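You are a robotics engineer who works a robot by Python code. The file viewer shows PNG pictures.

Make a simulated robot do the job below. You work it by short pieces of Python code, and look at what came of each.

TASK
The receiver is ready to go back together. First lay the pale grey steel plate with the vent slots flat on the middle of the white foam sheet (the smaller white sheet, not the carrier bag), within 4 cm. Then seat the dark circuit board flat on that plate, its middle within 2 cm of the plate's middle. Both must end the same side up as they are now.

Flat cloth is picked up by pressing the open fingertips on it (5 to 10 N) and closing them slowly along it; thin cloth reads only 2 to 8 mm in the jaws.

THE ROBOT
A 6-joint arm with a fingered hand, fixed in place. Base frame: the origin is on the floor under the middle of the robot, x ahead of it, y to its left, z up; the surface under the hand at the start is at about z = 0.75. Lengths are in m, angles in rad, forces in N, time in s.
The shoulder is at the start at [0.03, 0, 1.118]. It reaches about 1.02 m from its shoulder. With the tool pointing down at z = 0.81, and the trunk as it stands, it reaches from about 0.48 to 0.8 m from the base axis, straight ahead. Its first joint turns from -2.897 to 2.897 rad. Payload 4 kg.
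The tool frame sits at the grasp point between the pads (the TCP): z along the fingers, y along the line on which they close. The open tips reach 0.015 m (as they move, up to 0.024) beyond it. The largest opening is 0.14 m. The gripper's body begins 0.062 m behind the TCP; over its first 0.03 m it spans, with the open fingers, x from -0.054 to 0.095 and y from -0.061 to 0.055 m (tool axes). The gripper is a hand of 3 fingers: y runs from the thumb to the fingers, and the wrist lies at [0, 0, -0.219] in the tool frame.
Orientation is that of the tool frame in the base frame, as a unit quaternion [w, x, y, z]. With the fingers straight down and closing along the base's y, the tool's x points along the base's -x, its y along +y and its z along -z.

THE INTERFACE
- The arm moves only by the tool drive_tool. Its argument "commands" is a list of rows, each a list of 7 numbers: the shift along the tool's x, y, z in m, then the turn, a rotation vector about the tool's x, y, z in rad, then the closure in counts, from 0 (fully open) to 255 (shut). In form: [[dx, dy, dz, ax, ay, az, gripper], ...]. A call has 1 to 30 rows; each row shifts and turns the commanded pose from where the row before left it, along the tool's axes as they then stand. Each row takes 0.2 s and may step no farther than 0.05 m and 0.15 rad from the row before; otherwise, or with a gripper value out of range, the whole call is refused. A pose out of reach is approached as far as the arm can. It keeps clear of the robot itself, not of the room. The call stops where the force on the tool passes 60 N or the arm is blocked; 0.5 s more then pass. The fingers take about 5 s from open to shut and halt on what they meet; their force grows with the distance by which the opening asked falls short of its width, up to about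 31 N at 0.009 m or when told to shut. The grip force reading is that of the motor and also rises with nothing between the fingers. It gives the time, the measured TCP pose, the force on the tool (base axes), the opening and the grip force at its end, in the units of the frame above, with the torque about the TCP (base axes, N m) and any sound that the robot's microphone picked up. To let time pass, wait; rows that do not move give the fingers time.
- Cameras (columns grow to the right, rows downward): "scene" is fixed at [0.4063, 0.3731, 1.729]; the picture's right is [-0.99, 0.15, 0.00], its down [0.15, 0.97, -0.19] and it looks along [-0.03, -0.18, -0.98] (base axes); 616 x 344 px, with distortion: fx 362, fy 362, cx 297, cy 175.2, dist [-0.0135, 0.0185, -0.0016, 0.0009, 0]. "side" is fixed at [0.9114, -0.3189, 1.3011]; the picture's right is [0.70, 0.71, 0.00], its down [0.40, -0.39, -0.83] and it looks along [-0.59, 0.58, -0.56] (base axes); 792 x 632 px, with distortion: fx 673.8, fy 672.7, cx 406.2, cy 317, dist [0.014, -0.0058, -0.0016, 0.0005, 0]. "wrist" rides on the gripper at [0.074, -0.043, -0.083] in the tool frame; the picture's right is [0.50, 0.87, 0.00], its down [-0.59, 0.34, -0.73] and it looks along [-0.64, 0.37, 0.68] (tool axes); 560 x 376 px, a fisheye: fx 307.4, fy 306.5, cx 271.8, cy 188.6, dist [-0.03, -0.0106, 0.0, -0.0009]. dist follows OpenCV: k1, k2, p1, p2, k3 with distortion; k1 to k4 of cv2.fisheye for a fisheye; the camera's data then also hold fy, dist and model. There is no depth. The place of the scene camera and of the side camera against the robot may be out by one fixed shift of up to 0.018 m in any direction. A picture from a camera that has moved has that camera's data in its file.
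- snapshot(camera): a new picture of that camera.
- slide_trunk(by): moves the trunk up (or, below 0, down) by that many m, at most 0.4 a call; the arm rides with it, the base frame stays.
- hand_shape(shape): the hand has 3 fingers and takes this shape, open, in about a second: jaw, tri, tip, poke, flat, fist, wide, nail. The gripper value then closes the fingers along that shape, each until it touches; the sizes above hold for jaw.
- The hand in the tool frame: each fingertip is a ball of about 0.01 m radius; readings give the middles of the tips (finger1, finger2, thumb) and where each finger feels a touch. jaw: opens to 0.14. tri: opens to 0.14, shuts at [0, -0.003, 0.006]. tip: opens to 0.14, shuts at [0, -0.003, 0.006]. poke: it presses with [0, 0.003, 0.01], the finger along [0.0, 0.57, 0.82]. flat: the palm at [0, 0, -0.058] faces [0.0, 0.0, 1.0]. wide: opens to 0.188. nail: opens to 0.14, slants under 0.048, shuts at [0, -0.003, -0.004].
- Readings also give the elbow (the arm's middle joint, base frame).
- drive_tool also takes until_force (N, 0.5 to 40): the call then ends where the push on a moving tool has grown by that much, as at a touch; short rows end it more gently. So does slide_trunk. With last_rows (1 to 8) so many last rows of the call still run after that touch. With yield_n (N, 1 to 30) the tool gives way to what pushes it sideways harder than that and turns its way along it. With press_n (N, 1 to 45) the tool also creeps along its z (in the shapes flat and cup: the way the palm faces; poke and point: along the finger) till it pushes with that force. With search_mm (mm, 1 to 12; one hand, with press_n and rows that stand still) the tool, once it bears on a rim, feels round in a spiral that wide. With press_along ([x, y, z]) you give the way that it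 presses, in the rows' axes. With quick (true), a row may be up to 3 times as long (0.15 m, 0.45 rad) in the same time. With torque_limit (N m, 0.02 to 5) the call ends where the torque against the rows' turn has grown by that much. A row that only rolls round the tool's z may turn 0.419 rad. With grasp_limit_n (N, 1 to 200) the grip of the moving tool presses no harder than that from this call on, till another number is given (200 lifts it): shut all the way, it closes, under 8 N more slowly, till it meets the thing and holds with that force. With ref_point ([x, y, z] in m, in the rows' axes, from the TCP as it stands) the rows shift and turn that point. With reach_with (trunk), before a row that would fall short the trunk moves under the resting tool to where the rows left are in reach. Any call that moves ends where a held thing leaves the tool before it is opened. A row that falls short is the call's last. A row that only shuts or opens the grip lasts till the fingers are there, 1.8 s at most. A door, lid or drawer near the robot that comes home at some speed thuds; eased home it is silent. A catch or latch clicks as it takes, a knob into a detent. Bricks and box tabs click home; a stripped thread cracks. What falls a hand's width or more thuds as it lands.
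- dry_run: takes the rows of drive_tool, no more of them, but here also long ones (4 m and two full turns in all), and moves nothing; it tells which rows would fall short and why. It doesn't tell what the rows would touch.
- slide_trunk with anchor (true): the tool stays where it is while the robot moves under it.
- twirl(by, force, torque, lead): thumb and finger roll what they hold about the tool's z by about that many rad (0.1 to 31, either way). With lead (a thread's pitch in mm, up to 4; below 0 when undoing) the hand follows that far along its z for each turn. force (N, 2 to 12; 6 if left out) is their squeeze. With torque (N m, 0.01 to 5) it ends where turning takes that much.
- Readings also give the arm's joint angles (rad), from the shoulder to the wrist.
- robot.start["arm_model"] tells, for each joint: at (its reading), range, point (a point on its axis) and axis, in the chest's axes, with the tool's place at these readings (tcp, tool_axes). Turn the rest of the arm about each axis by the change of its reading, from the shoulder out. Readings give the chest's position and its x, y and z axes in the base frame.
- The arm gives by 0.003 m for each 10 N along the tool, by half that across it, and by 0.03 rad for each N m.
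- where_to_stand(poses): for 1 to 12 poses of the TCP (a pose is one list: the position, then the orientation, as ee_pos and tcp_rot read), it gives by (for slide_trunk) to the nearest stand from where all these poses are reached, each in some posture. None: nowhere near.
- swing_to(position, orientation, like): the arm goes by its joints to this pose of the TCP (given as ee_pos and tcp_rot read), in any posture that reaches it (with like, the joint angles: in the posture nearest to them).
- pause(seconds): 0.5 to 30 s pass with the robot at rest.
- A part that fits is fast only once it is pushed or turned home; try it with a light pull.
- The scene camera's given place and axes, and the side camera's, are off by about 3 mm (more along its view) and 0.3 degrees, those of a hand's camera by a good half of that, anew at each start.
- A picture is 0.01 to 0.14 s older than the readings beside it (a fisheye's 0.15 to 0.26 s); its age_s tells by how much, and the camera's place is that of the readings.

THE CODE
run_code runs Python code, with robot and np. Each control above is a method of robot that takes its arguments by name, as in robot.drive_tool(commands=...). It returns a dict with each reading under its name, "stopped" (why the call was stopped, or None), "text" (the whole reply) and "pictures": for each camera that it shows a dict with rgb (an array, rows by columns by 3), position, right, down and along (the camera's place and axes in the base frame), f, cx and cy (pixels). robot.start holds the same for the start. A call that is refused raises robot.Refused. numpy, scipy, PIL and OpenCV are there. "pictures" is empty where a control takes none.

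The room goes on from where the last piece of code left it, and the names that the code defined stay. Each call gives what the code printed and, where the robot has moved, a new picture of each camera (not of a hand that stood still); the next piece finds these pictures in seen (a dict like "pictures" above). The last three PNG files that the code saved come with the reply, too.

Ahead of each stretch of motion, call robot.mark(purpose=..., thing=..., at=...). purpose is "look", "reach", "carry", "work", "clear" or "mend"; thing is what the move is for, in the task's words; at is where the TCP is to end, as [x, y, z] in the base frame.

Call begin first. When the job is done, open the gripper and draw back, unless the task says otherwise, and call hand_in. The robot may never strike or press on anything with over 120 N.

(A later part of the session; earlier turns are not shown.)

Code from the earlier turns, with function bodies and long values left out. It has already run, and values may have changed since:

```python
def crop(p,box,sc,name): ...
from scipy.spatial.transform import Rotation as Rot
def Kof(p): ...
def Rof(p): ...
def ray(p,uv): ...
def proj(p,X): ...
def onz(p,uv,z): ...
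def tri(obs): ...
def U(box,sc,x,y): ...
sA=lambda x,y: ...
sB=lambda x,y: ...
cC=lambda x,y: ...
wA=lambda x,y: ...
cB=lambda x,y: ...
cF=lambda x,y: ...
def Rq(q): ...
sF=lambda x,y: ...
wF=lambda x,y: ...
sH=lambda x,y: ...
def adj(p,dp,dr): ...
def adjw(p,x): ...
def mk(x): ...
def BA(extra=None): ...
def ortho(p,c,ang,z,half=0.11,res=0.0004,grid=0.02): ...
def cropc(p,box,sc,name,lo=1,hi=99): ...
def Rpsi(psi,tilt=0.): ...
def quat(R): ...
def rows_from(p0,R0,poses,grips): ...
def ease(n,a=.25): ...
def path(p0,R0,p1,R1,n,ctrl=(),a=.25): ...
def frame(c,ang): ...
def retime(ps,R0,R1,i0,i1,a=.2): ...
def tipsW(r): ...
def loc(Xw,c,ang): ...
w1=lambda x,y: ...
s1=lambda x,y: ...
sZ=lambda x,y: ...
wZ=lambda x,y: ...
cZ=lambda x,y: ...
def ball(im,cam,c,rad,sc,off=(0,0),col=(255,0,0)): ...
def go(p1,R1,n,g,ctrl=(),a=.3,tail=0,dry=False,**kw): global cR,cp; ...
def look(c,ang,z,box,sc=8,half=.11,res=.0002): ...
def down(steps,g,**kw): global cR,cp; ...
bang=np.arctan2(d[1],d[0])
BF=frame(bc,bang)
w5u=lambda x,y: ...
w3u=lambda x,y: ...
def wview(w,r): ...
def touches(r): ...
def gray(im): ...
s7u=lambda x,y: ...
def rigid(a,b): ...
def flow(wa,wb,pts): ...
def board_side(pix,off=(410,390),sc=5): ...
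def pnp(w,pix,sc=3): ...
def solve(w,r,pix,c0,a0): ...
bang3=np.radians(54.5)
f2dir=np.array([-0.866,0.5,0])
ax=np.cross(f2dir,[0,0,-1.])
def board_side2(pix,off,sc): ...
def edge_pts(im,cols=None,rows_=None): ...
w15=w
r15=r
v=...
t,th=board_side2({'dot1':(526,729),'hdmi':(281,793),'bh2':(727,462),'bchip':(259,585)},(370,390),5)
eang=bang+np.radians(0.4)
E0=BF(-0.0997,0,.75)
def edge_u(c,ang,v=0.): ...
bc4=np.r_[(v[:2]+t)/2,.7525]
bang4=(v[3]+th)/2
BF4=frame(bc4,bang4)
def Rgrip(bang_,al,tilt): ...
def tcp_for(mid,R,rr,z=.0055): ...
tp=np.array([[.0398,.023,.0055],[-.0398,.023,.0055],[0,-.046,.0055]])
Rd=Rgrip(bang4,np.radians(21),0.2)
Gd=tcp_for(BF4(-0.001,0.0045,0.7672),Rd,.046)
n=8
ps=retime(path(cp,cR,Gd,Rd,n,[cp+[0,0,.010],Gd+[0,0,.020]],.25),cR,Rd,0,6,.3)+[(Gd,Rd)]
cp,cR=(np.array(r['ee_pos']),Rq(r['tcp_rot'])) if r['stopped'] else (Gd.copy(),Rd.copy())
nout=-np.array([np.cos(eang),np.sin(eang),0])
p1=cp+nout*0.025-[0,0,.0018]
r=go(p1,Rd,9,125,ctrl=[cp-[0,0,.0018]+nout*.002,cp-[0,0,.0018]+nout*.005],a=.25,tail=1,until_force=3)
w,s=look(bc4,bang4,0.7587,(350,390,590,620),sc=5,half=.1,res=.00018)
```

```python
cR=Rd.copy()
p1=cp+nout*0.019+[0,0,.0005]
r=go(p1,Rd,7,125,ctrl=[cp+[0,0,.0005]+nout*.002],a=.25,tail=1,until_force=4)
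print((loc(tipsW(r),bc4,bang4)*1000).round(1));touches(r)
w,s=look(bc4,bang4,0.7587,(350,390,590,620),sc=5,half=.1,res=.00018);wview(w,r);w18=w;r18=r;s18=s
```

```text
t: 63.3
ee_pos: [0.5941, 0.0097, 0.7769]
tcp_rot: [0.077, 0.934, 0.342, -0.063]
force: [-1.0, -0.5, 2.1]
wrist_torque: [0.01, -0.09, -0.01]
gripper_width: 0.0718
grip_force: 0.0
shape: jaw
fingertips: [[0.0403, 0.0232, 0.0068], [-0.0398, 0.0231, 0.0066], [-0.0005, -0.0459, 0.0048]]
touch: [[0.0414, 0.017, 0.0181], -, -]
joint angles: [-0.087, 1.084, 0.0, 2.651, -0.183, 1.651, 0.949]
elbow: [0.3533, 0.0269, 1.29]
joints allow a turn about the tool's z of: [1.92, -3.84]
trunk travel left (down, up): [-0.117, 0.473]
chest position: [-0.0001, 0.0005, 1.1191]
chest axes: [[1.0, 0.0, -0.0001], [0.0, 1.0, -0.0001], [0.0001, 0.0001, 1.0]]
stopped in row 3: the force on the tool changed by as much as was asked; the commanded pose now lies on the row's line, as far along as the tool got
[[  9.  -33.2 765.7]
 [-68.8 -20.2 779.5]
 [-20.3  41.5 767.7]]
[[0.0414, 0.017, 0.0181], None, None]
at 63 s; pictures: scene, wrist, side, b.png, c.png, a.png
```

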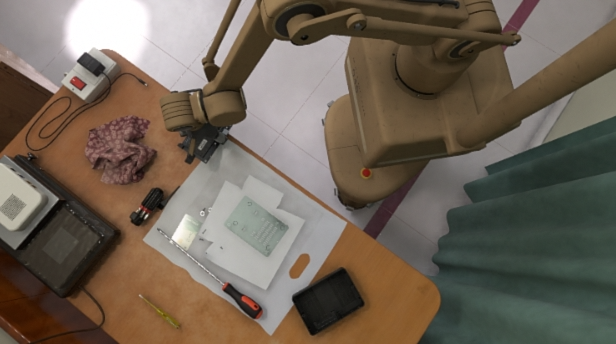

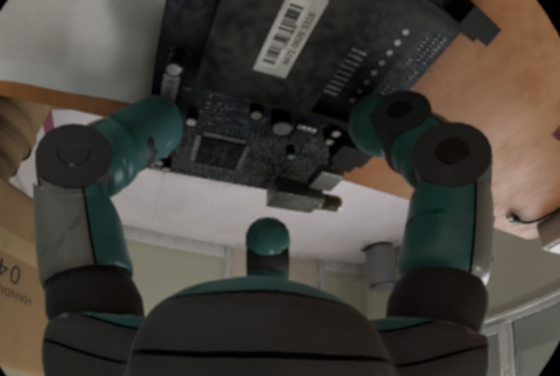

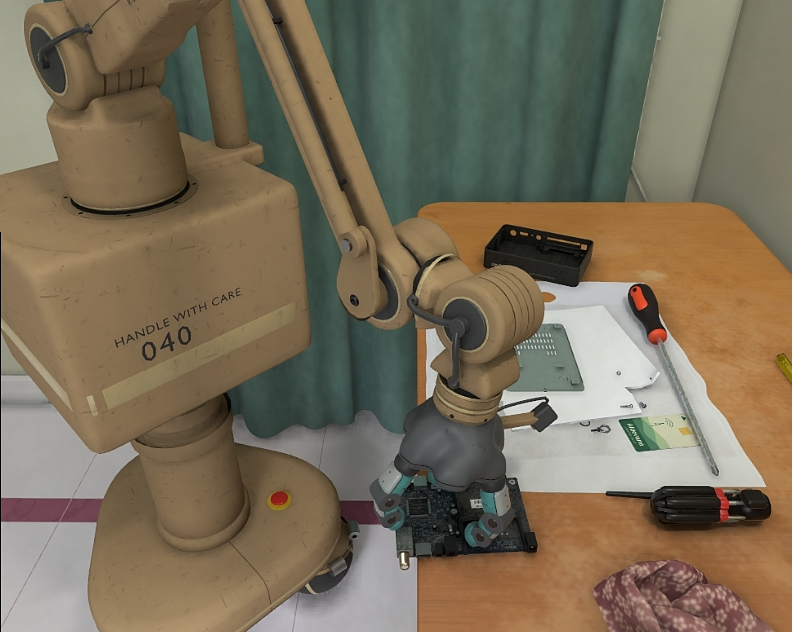

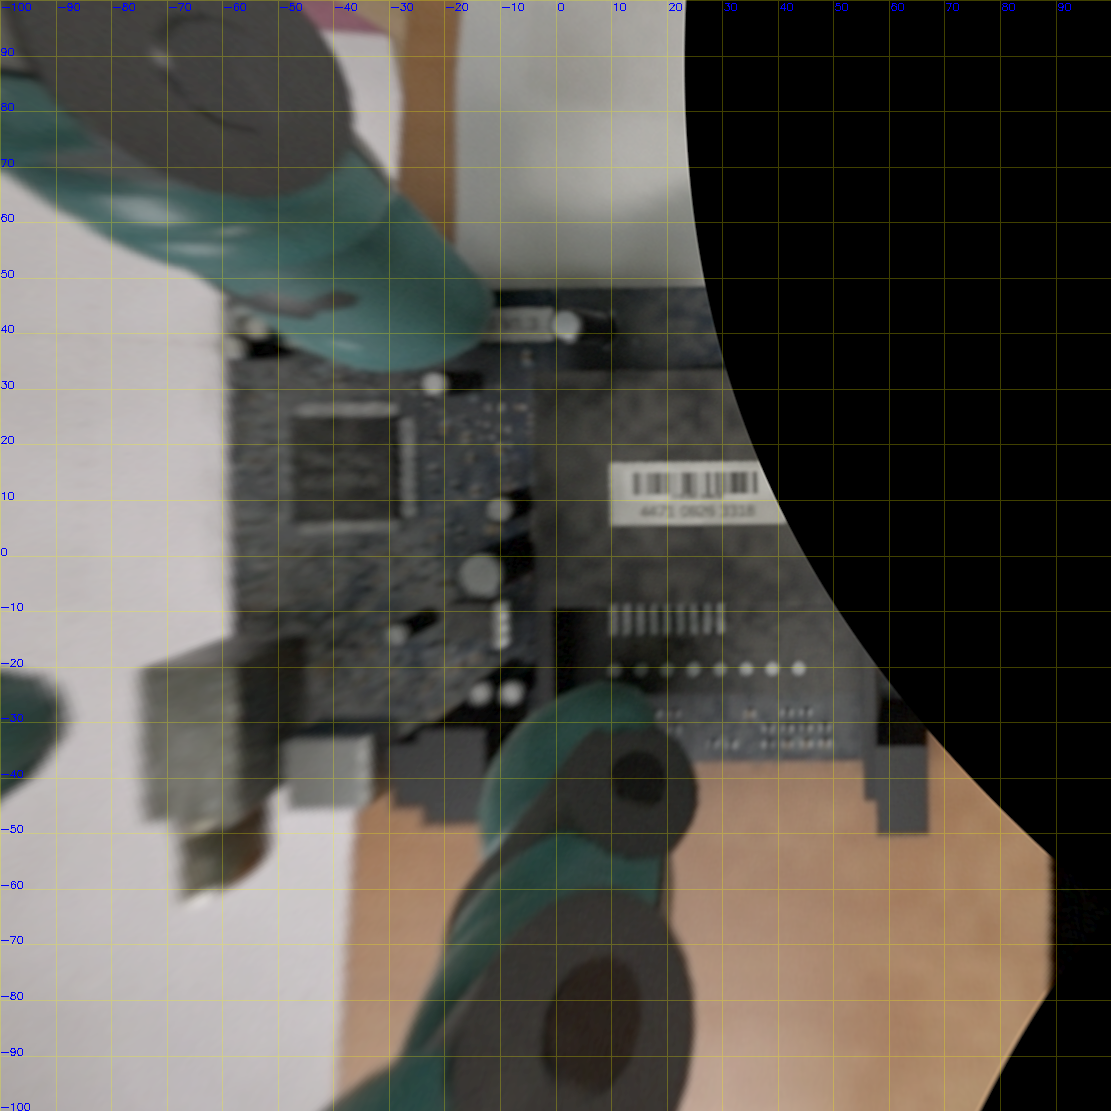

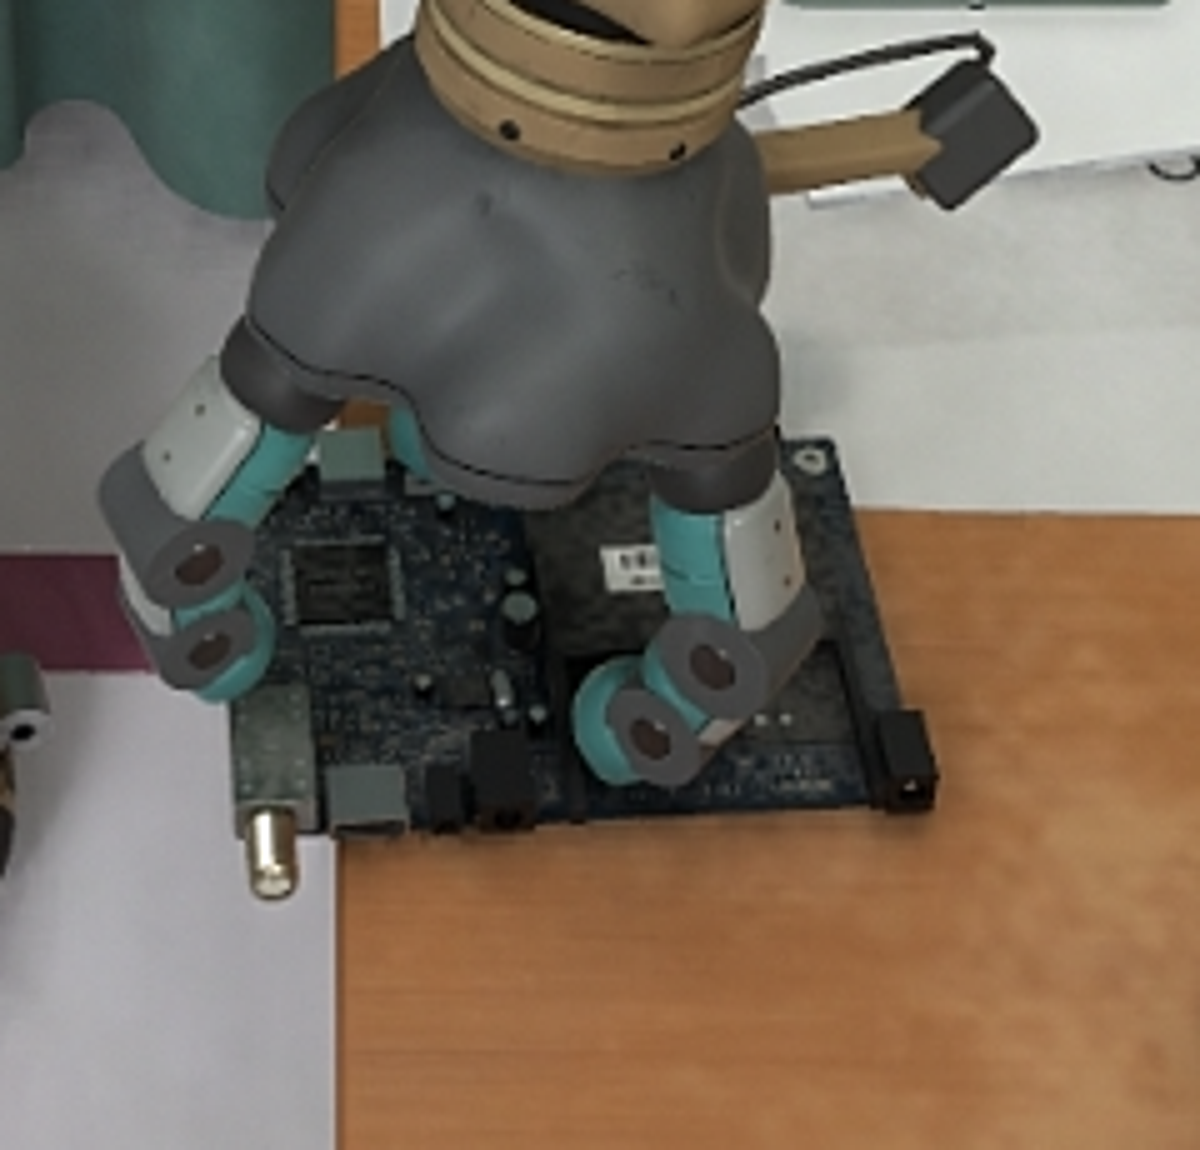

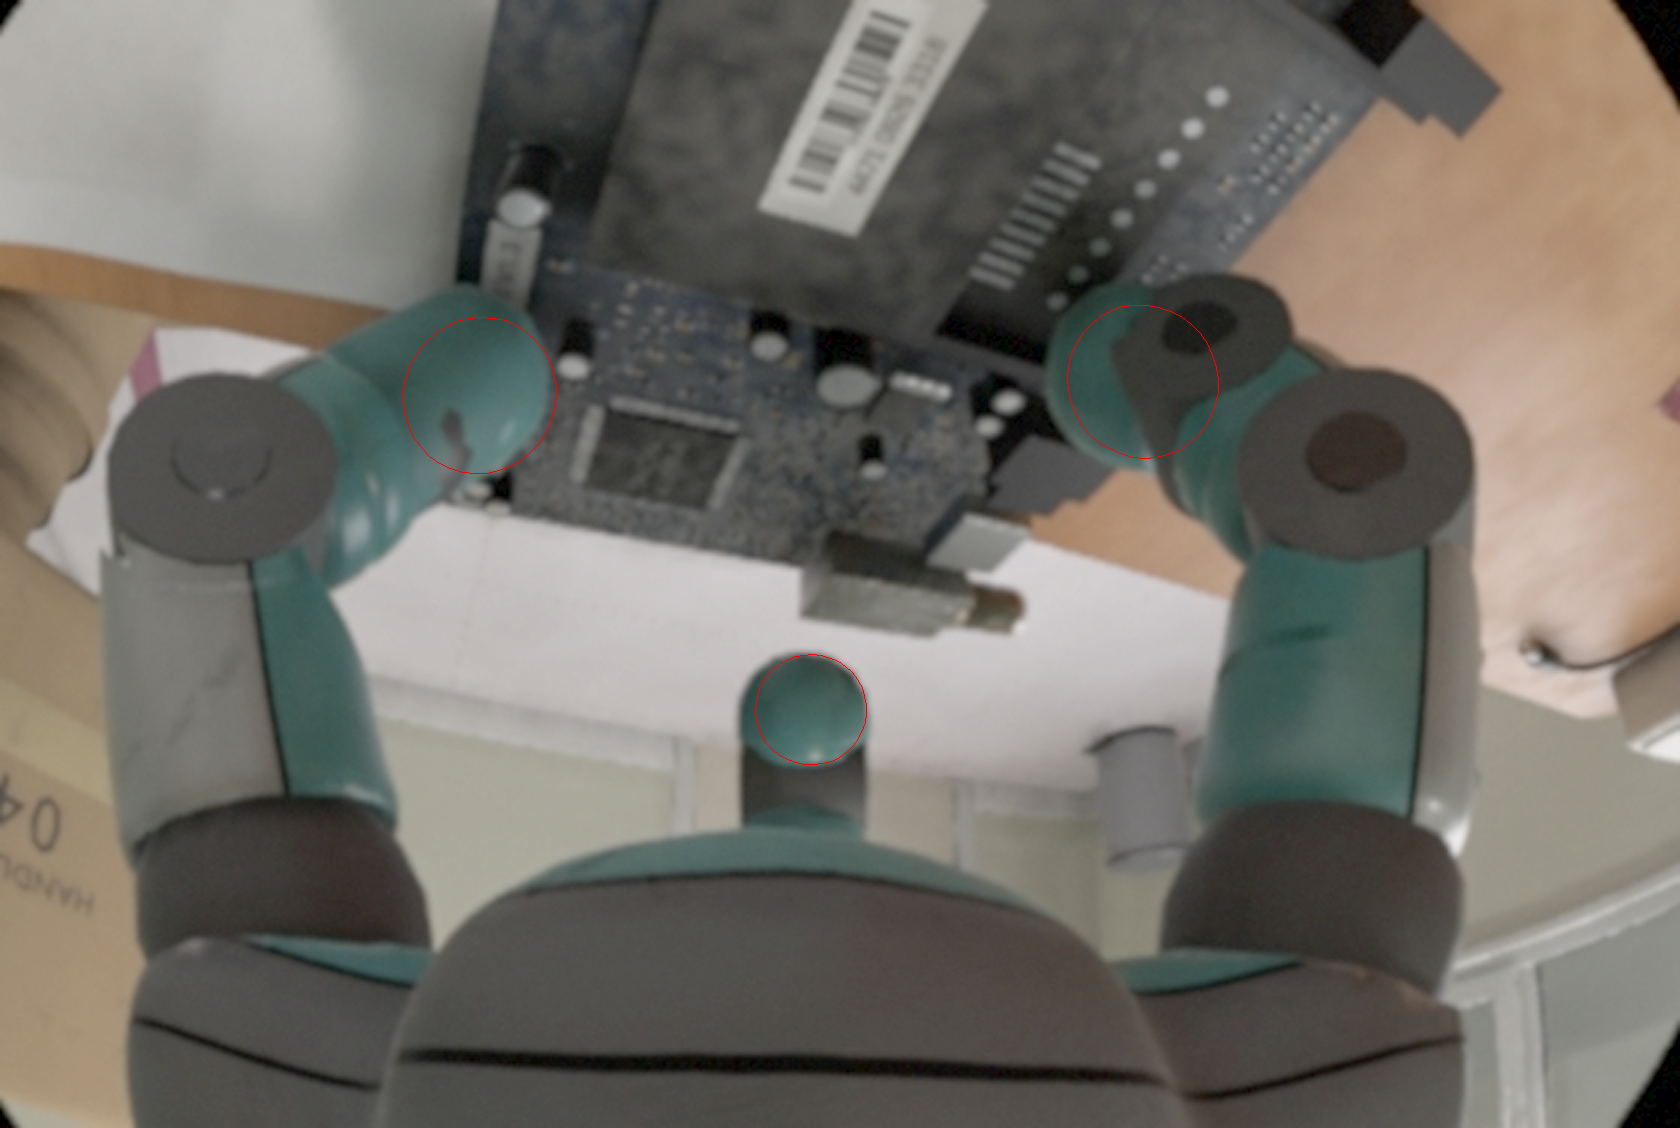

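```python
cR=Rd.copy()
Rr=Rot.from_rotvec(f2dir*0.015).as_matrix()
if (Rr@tp[0])[2]>tp[0][2]: Rr=Rr.T
Rd2=Rd@Rr
p0=cp+[0,0,.0011];p1=p0+nout*0.019
ps=[(p0,Rd2)]+path(p0,Rd2,p1,Rd2,8,a=.3)+[(p1,Rd2)]
r=robot.drive_tool(commands=rows_from(cp,cR,ps,[125]*len(ps)),until_force=6);print(r['text'])
cp,cR=(np.array(r['ee_pos']),Rd2.copy()) if r['stopped'] else (p1.copy(),Rd2.copy())
print((loc(tipsW(r),bc4,bang4)*1000).round(1));touches(r)
w,s=look(bc4,bang4,0.7587,(350,390,590,620),sc=5,half=.1,res=.00018);wview(w,r);w19=w;r19=r;s19=s
```

```text
t: 65.4
ee_pos: [0.5815, -0.0033, 0.7768]
tcp_rot: [0.08, 0.935, 0.341, -0.06]
force: [-0.7, 0.0, 0.0]
wrist_torque: [0.0, -0.02, 0.01]
gripper_width: 0.0722
grip_force: 0.0
shape: jaw
fingertips: [[0.041, 0.0232, 0.0051], [-0.0398, 0.0231, 0.0066], [-0.0005, -0.0459, 0.0048]]
joint angles: [-0.068, 1.065, 0.0, 2.693, -0.187, 1.639, 0.932]
elbow: [0.3487, 0.0243, 1.2913]
joints allow a turn about the tool's z of: [1.92, -3.84]
trunk travel left (down, up): [-0.117, 0.473]
chest position: [0.0001, 0.0005, 1.1191]
chest axes: [[1.0, 0.0, -0.0003], [0.0, 1.0, -0.0001], [0.0003, 0.0001, 1.0]]
[[ -8.1 -32.3 767.5]
 [-87.  -19.1 779.5]
 [-38.3  42.4 767.2]]
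at 66 s; pictures: scene, wrist, side, b.png, c.png, a.png
```

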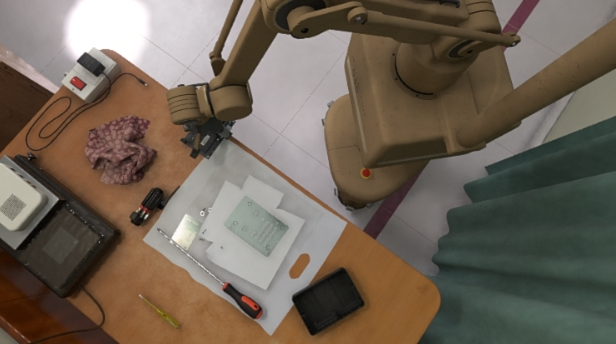

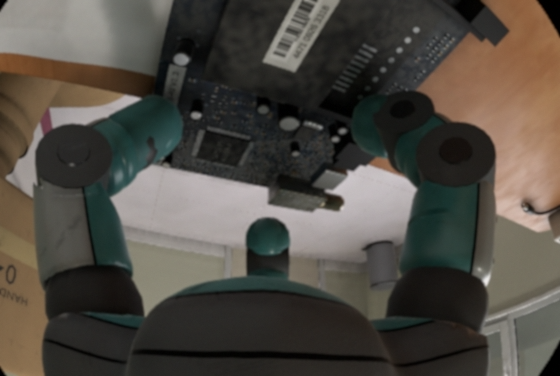

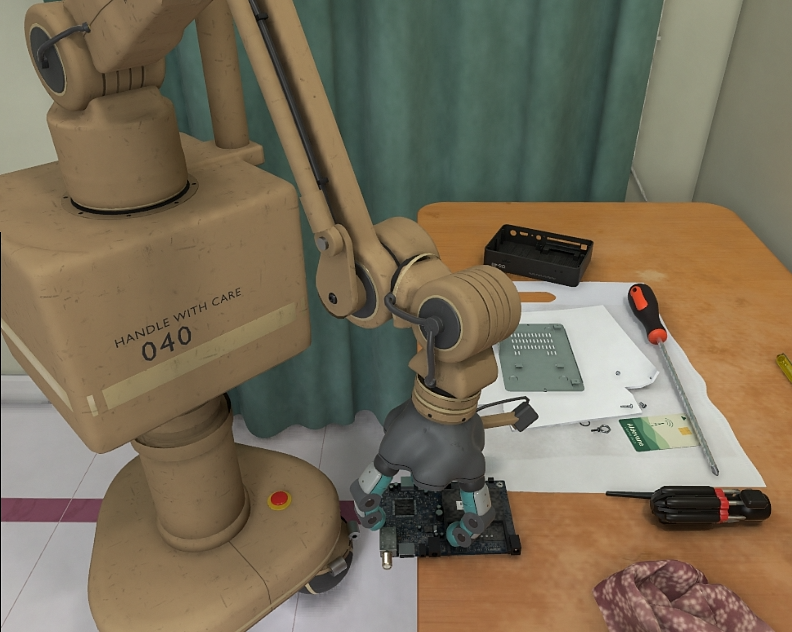

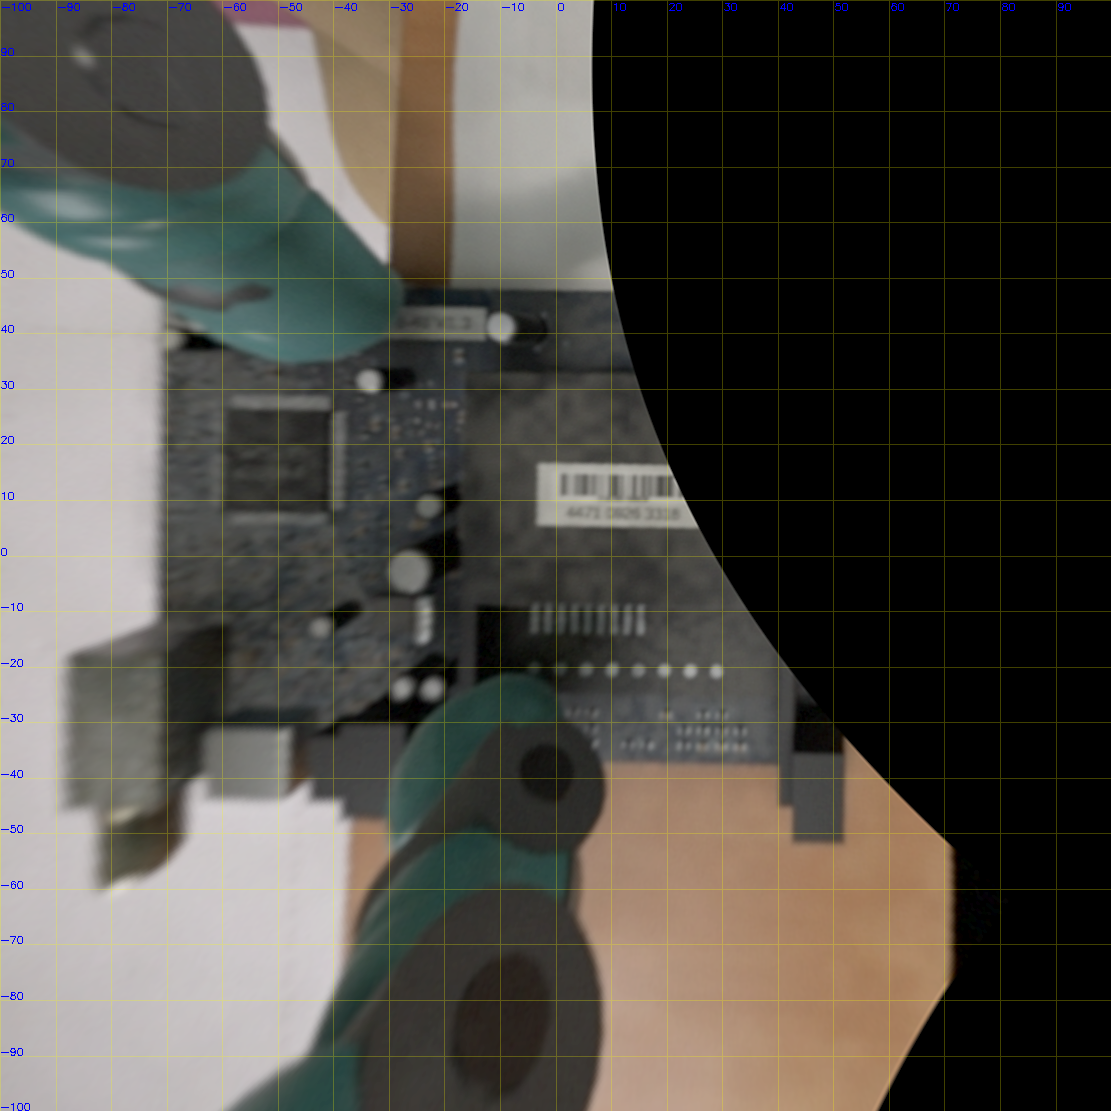

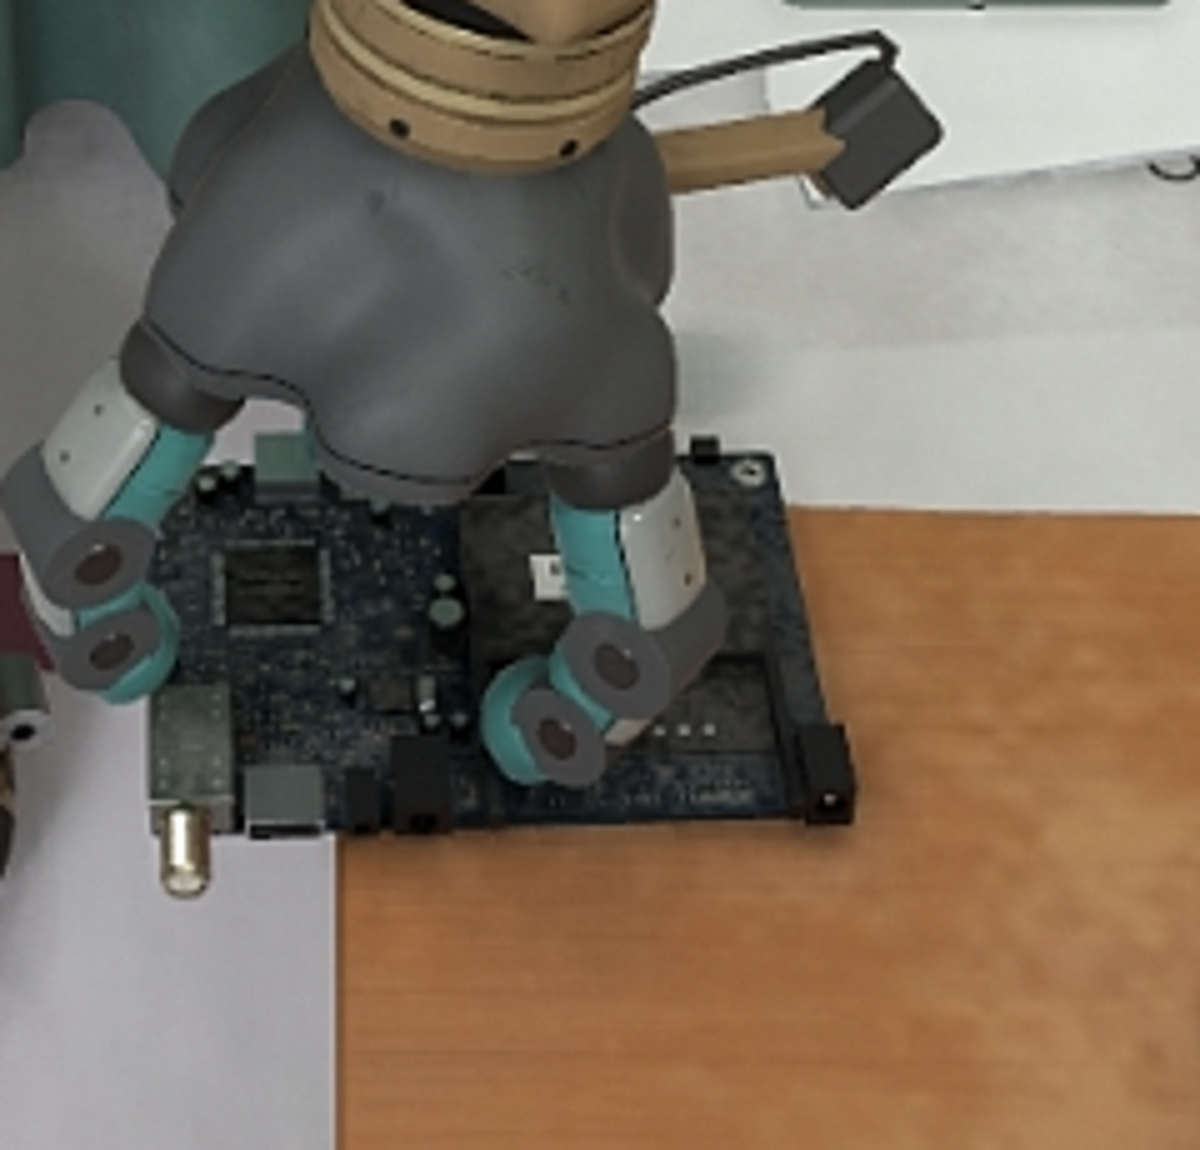

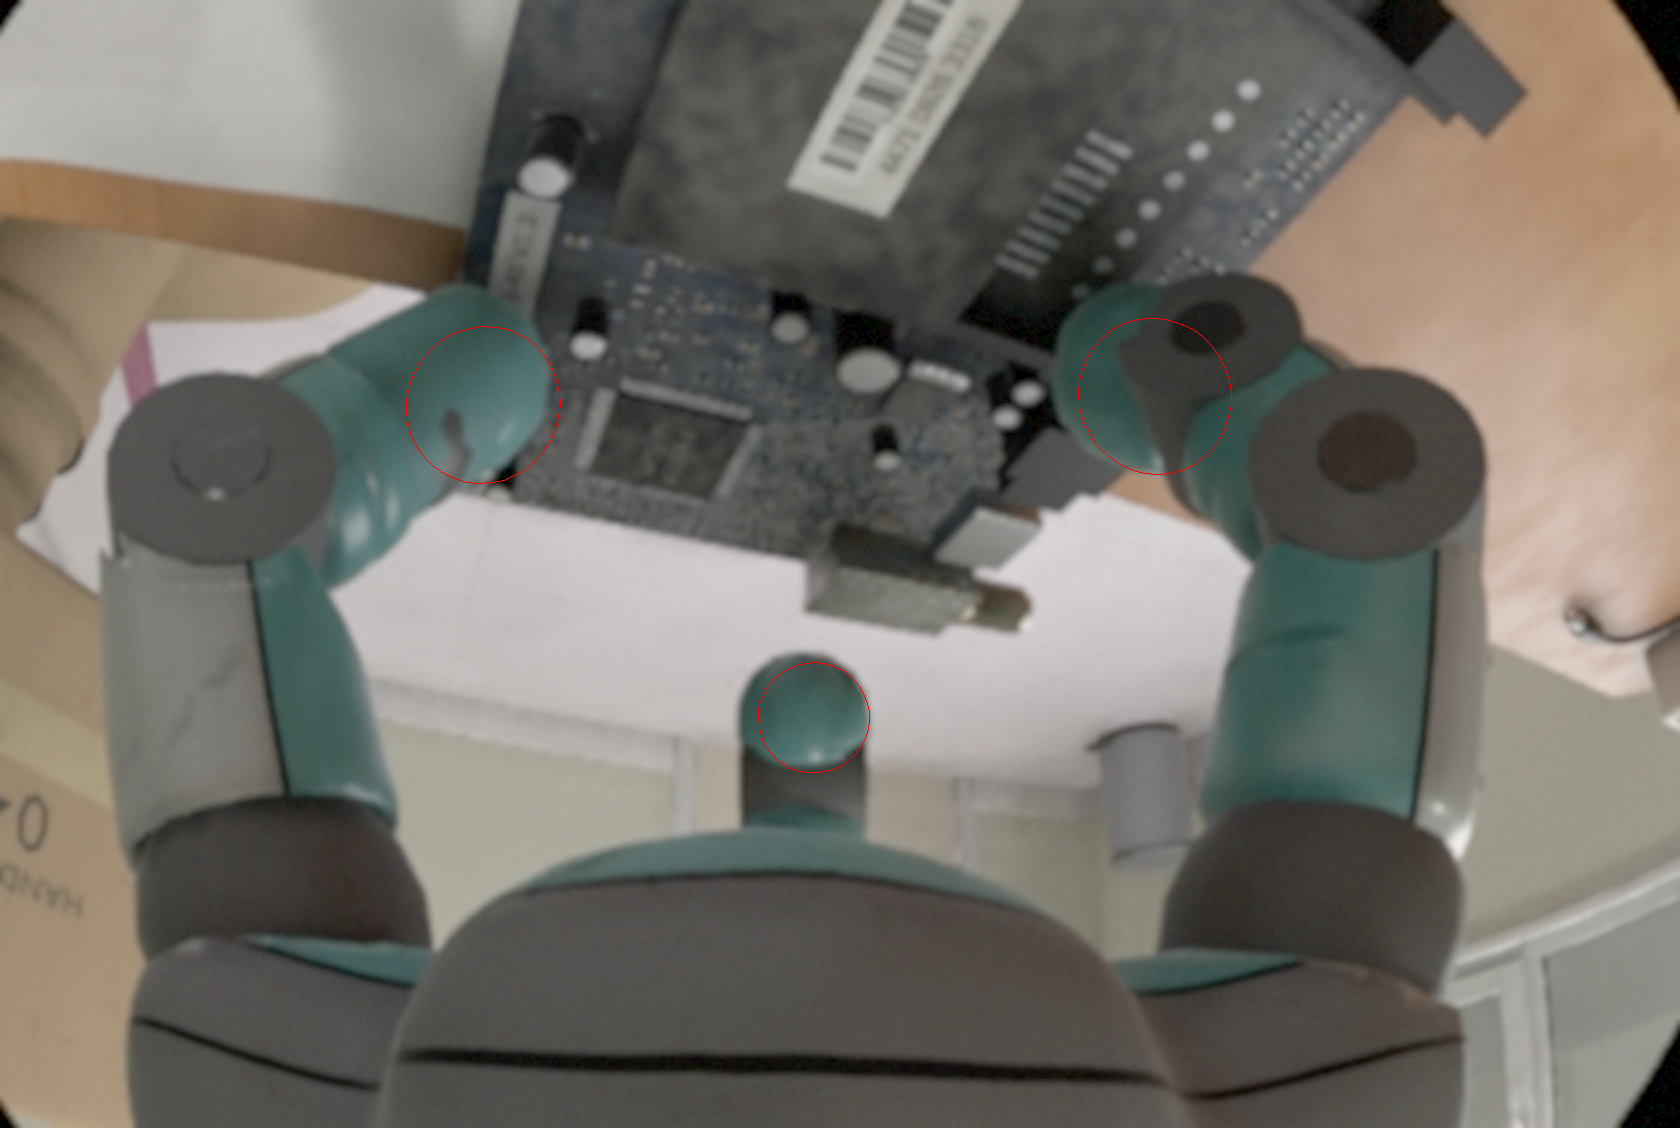

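```python
v=solve(w19,r19,dict(bcap=(868,370),cap2=(545,176),dot1=(1079,292),dot8=(1249,90),hdmi=(988,537),bchip=(668,443)),bc4,bang4)
t,th=board_side2({'dot8':(709,730),'hdmi':(283,793),'bh2':(749,473),'bchip':(272,585),'rf':(191,743),'bcap':(446,611)},(350,390),5)
for c_,a_ in((v[:2],v[3]),(t,th)): print(np.degrees(a_-eang),[round(edge_u(c_,a_,x)*1000,1) for x in(-.055,0,.06)])
```

```text
board [0.5962 0.0179 0.7515] [47.8294 -0.3569  0.2613] rms 0.42
 tips in board mm [[10.7, -32.5, 15.8], [-68.3, -21.1, 28.4], [-21.1, 41.5, 15.9]] tcp [-25.4  -3.4  25.5]
side [0.5973 0.0192] 47.5478504070547 0.2606800536120793
2.6434082318454237 [np.float64(-27.1), np.float64(-24.5), np.float64(-21.8)]
2.3618885783942085 [np.float64(-28.5), np.float64(-26.2), np.float64(-23.7)]
at 66 s; pictures: none, as the robot has not moved
```

```python
mid=cp+cR@np.array([.433*.046,-.25*.046,.0055])
R1=Rot.from_rotvec([0,0,np.radians(-2.4)]).as_matrix()@cR
p1=tcp_for(mid+nout*0.0072+[0,0,.0003],R1,.046)
robot.mark(purpose='work',thing='dark circuit board',at=p1.tolist())
r=go(p1,R1,5,125,a=.35,tail=1,until_force=6)
print((loc(tipsW(r),bc4,bang4)*1000).round(1));touches(r)
w,s=look(bc4,bang4,0.7587,(350,390,590,620),sc=5,half=.1,res=.00018);wview(w,r);w20=w;r20=r;s20=s
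```

```text
t: 67.2
ee_pos: [0.5758, -0.0098, 0.7774]
tcp_rot: [0.078, 0.941, 0.323, -0.06]
force: [0.1, 0.2, -1.5]
wrist_torque: [-0.02, 0.02, 0.02]
gripper_width: 0.0722
grip_force: 0.0
shape: jaw
fingertips: [[0.041, 0.0232, 0.0051], [-0.0398, 0.0231, 0.0066], [-0.0005, -0.0459, 0.0048]]
joint angles: [-0.056, 1.058, 0.0, 2.705, -0.185, 1.644, 0.958]
elbow: [0.3463, 0.0191, 1.2978]
joints allow a turn about the tool's z of: [1.92, -3.84]
trunk travel left (down, up): [-0.117, 0.473]
chest position: [0.0, 0.0004, 1.1191]
chest axes: [[1.0, 0.0, -0.0003], [0.0, 1.0, 0.0], [0.0003, 0.0, 1.0]]
[[-17.9 -33.6 768.2]
 [-96.2 -17.4 779.9]
 [-45.2  42.3 767.8]]
at 67 s; pictures: scene, wrist, side, b.png, c.png, a.png
```

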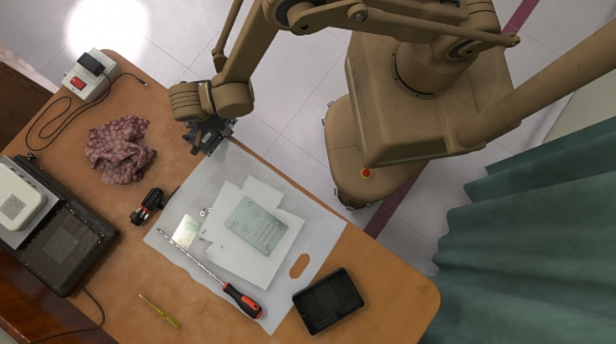

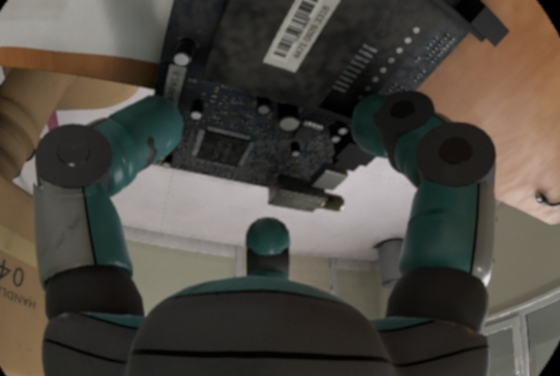

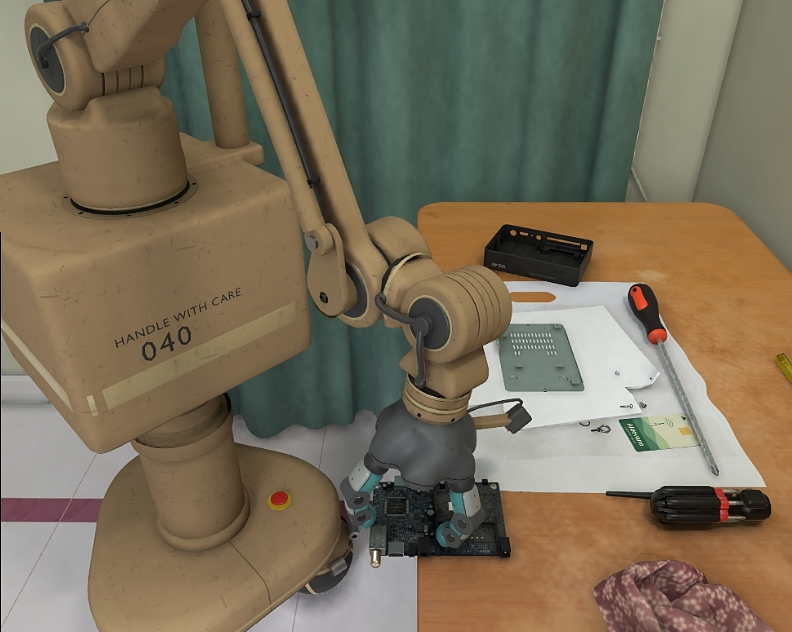

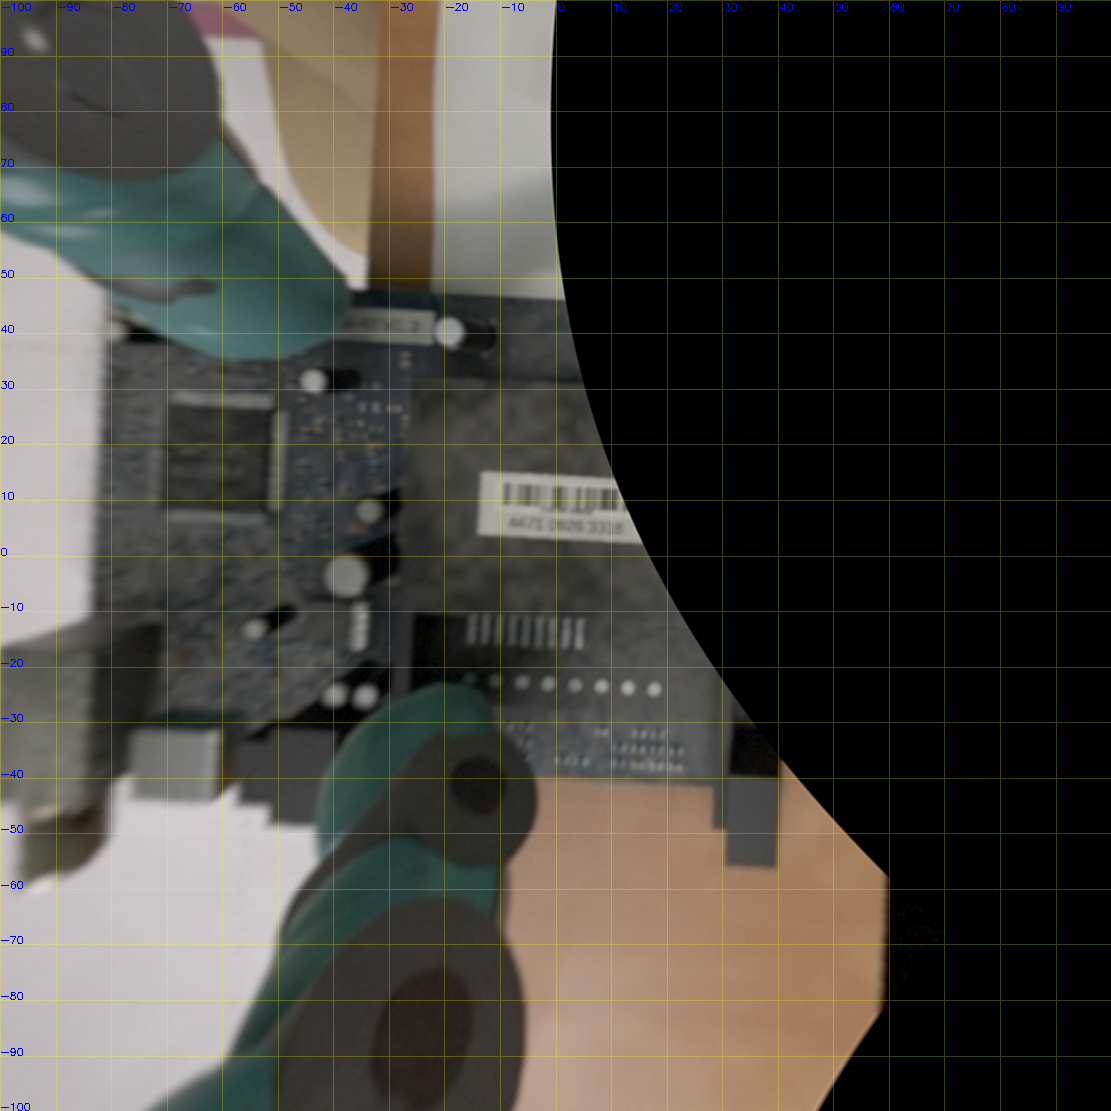

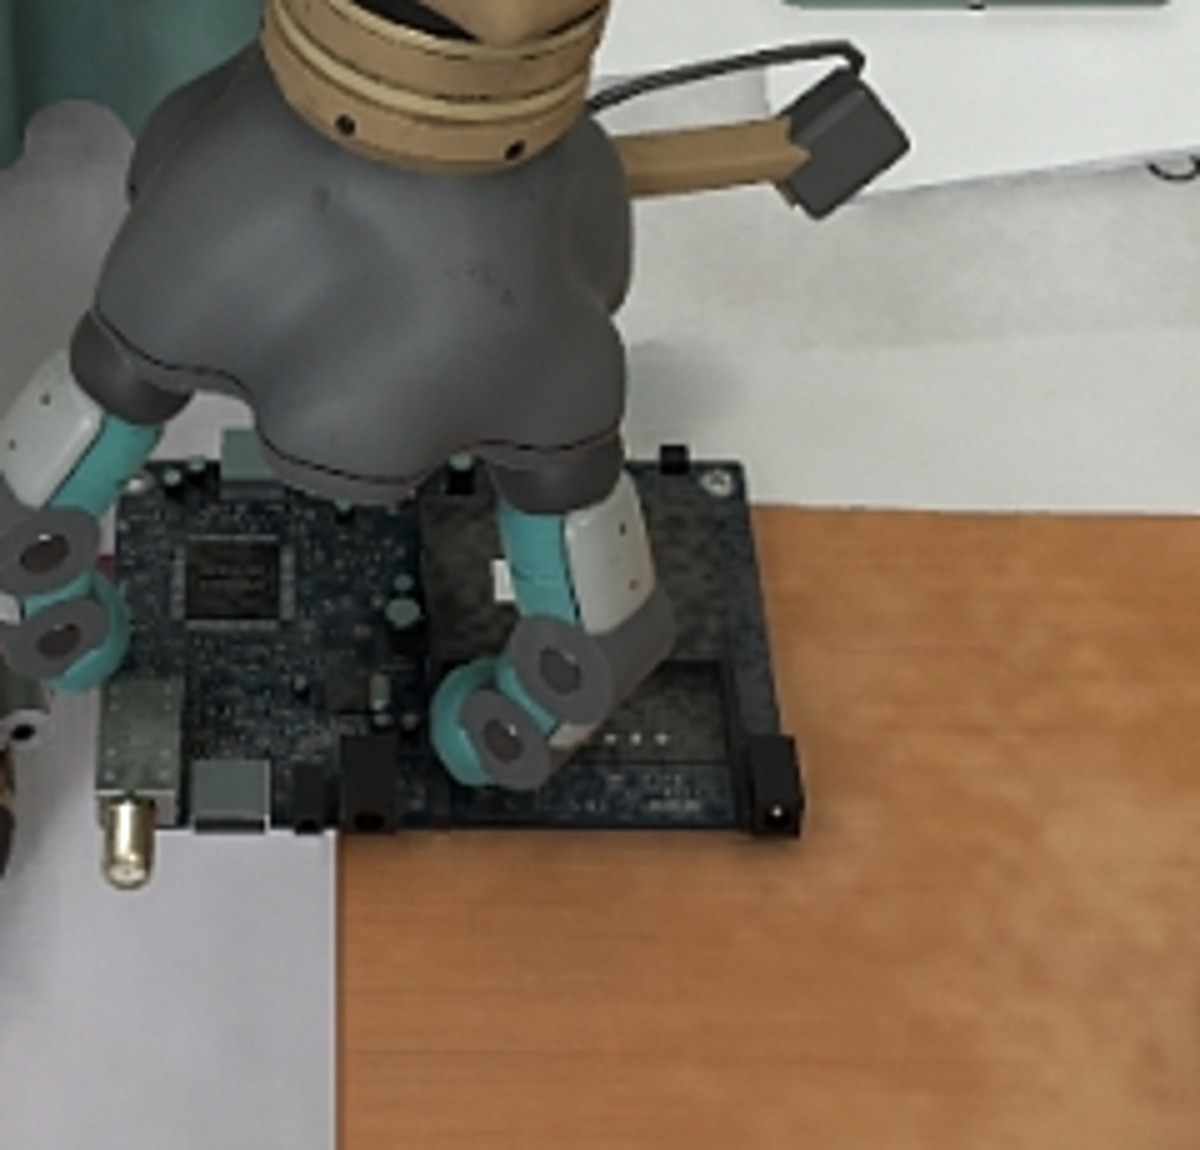

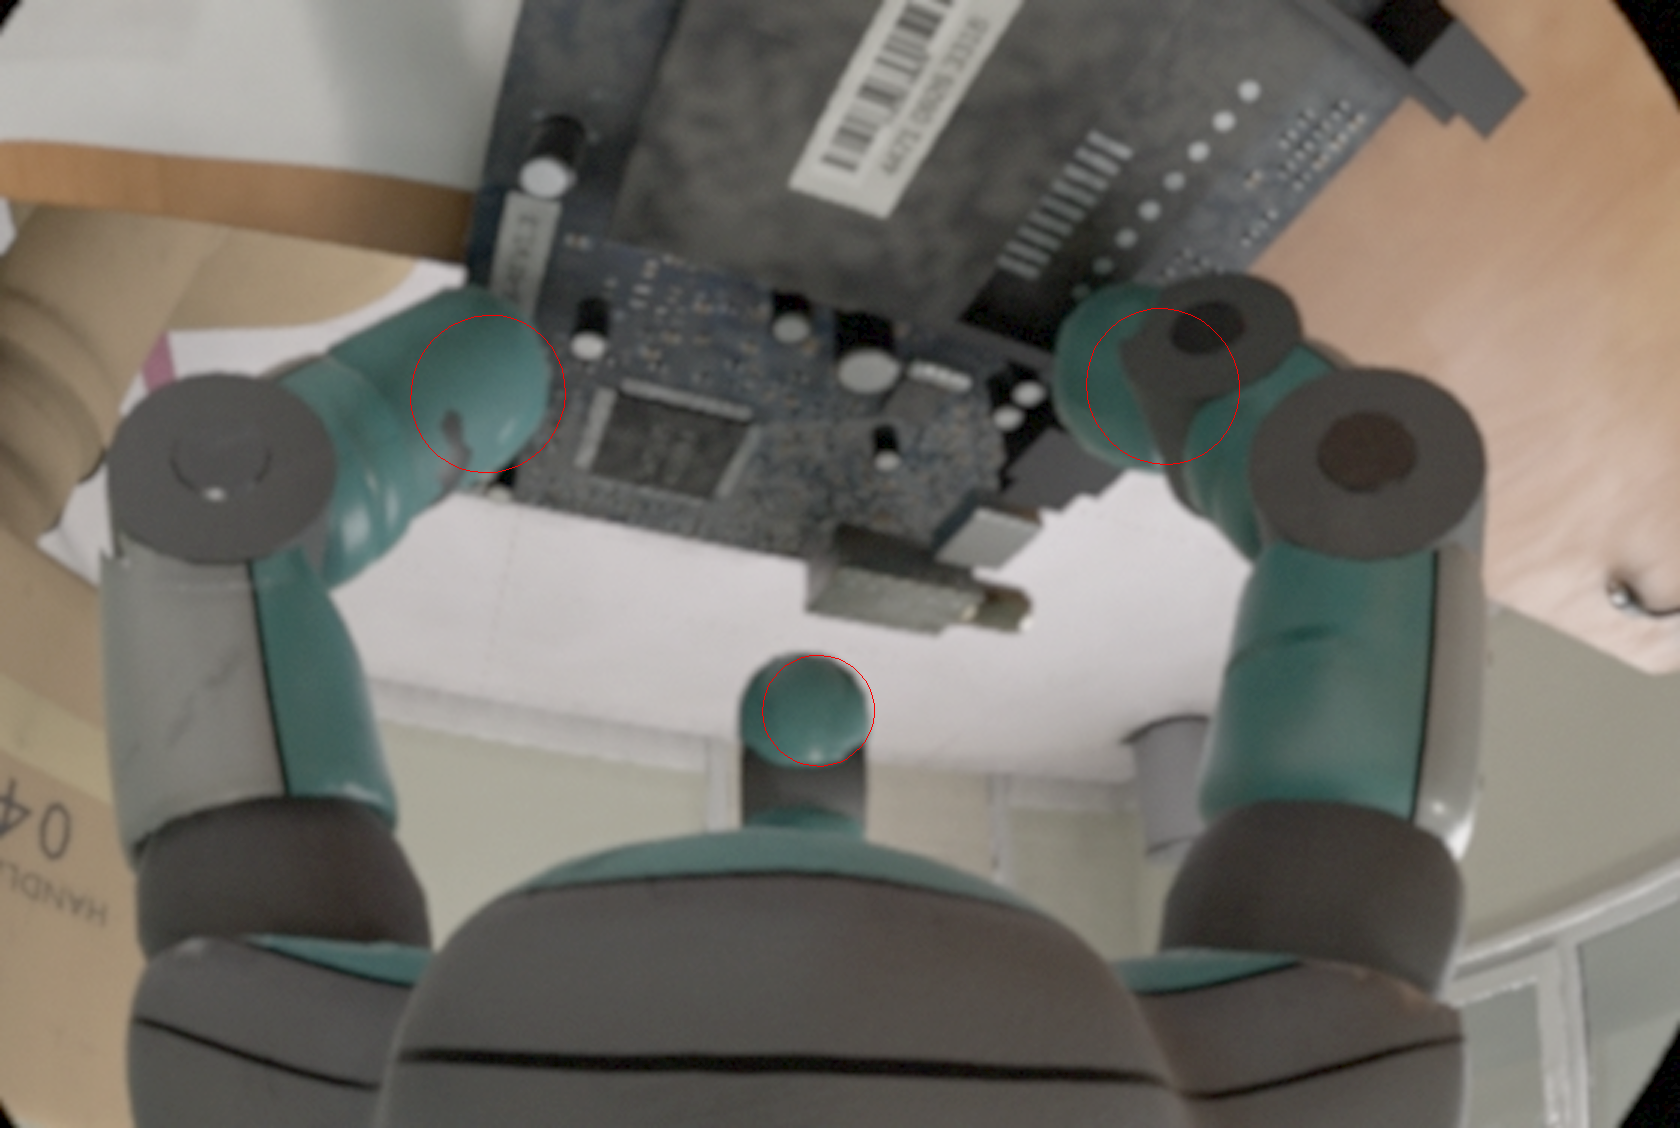

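```python
t,th=board_side2({'dot8':(661,739),'hdmi':(231,789),'bh2':(715,482),'bchip':(232,579),'rf':(141,734),'bcap':(402,611)},(350,390),5)
bc5=np.r_[t,.7525];bang5=th;BF5=frame(bc5,bang5)
print(np.degrees(th-eang),[round(edge_u(t,th,x)*1000,1) for x in(-.055,0,.06)])
p1=cp-nout*0.002+[0,0,.005]
robot.mark(purpose='clear',thing='dark circuit board',at=p1.tolist())
r=go(p1,cR,3,125,a=.35)
w,s=look(bc5,bang5,0.7587,(350,390,590,620),sc=5,half=.1,res=.00018)
print(flow(s20,s,[(492.6,486),(395.8,547.4),(375,560),(505,548),(396,505.4)]))
```

```text
side [0.5913 0.0128] 45.45501144378113 0.46574960272059013
0.26904961512063813 [np.float64(-17.7), np.float64(-17.4), np.float64(-17.2)]
t: 68.0
ee_pos: [0.5761, -0.008, 0.7821]
tcp_rot: [0.078, 0.941, 0.324, -0.06]
force: [-0.4, 0.2, -1.1]
wrist_torque: [0.0, 0.01, 0.01]
gripper_width: 0.0722
grip_force: 0.1
shape: jaw
fingertips: [[0.041, 0.0232, 0.0051], [-0.0398, 0.0231, 0.0066], [-0.0005, -0.0459, 0.0048]]
joint angles: [-0.059, 1.047, 0.0, 2.697, -0.185, 1.644, 0.96]
elbow: [0.3439, 0.0194, 1.3037]
joints allow a turn about the tool's z of: [1.92, -3.84]
trunk travel left (down, up): [-0.117, 0.473]
chest position: [0.0, 0.0005, 1.1191]
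chest axes: [[1.0, 0.0, -0.0003], [0.0, 1.0, -0.0001], [0.0003, 0.0001, 1.0]]
[[-0.0101  0.0145]
 [ 0.0007 -0.0027]
 [-0.0015  0.0007]
 [ 0.0037  0.0103]
 [ 0.0158 -0.0083]]
at 68 s; pictures: scene, wrist, side, b.png, c.png
```

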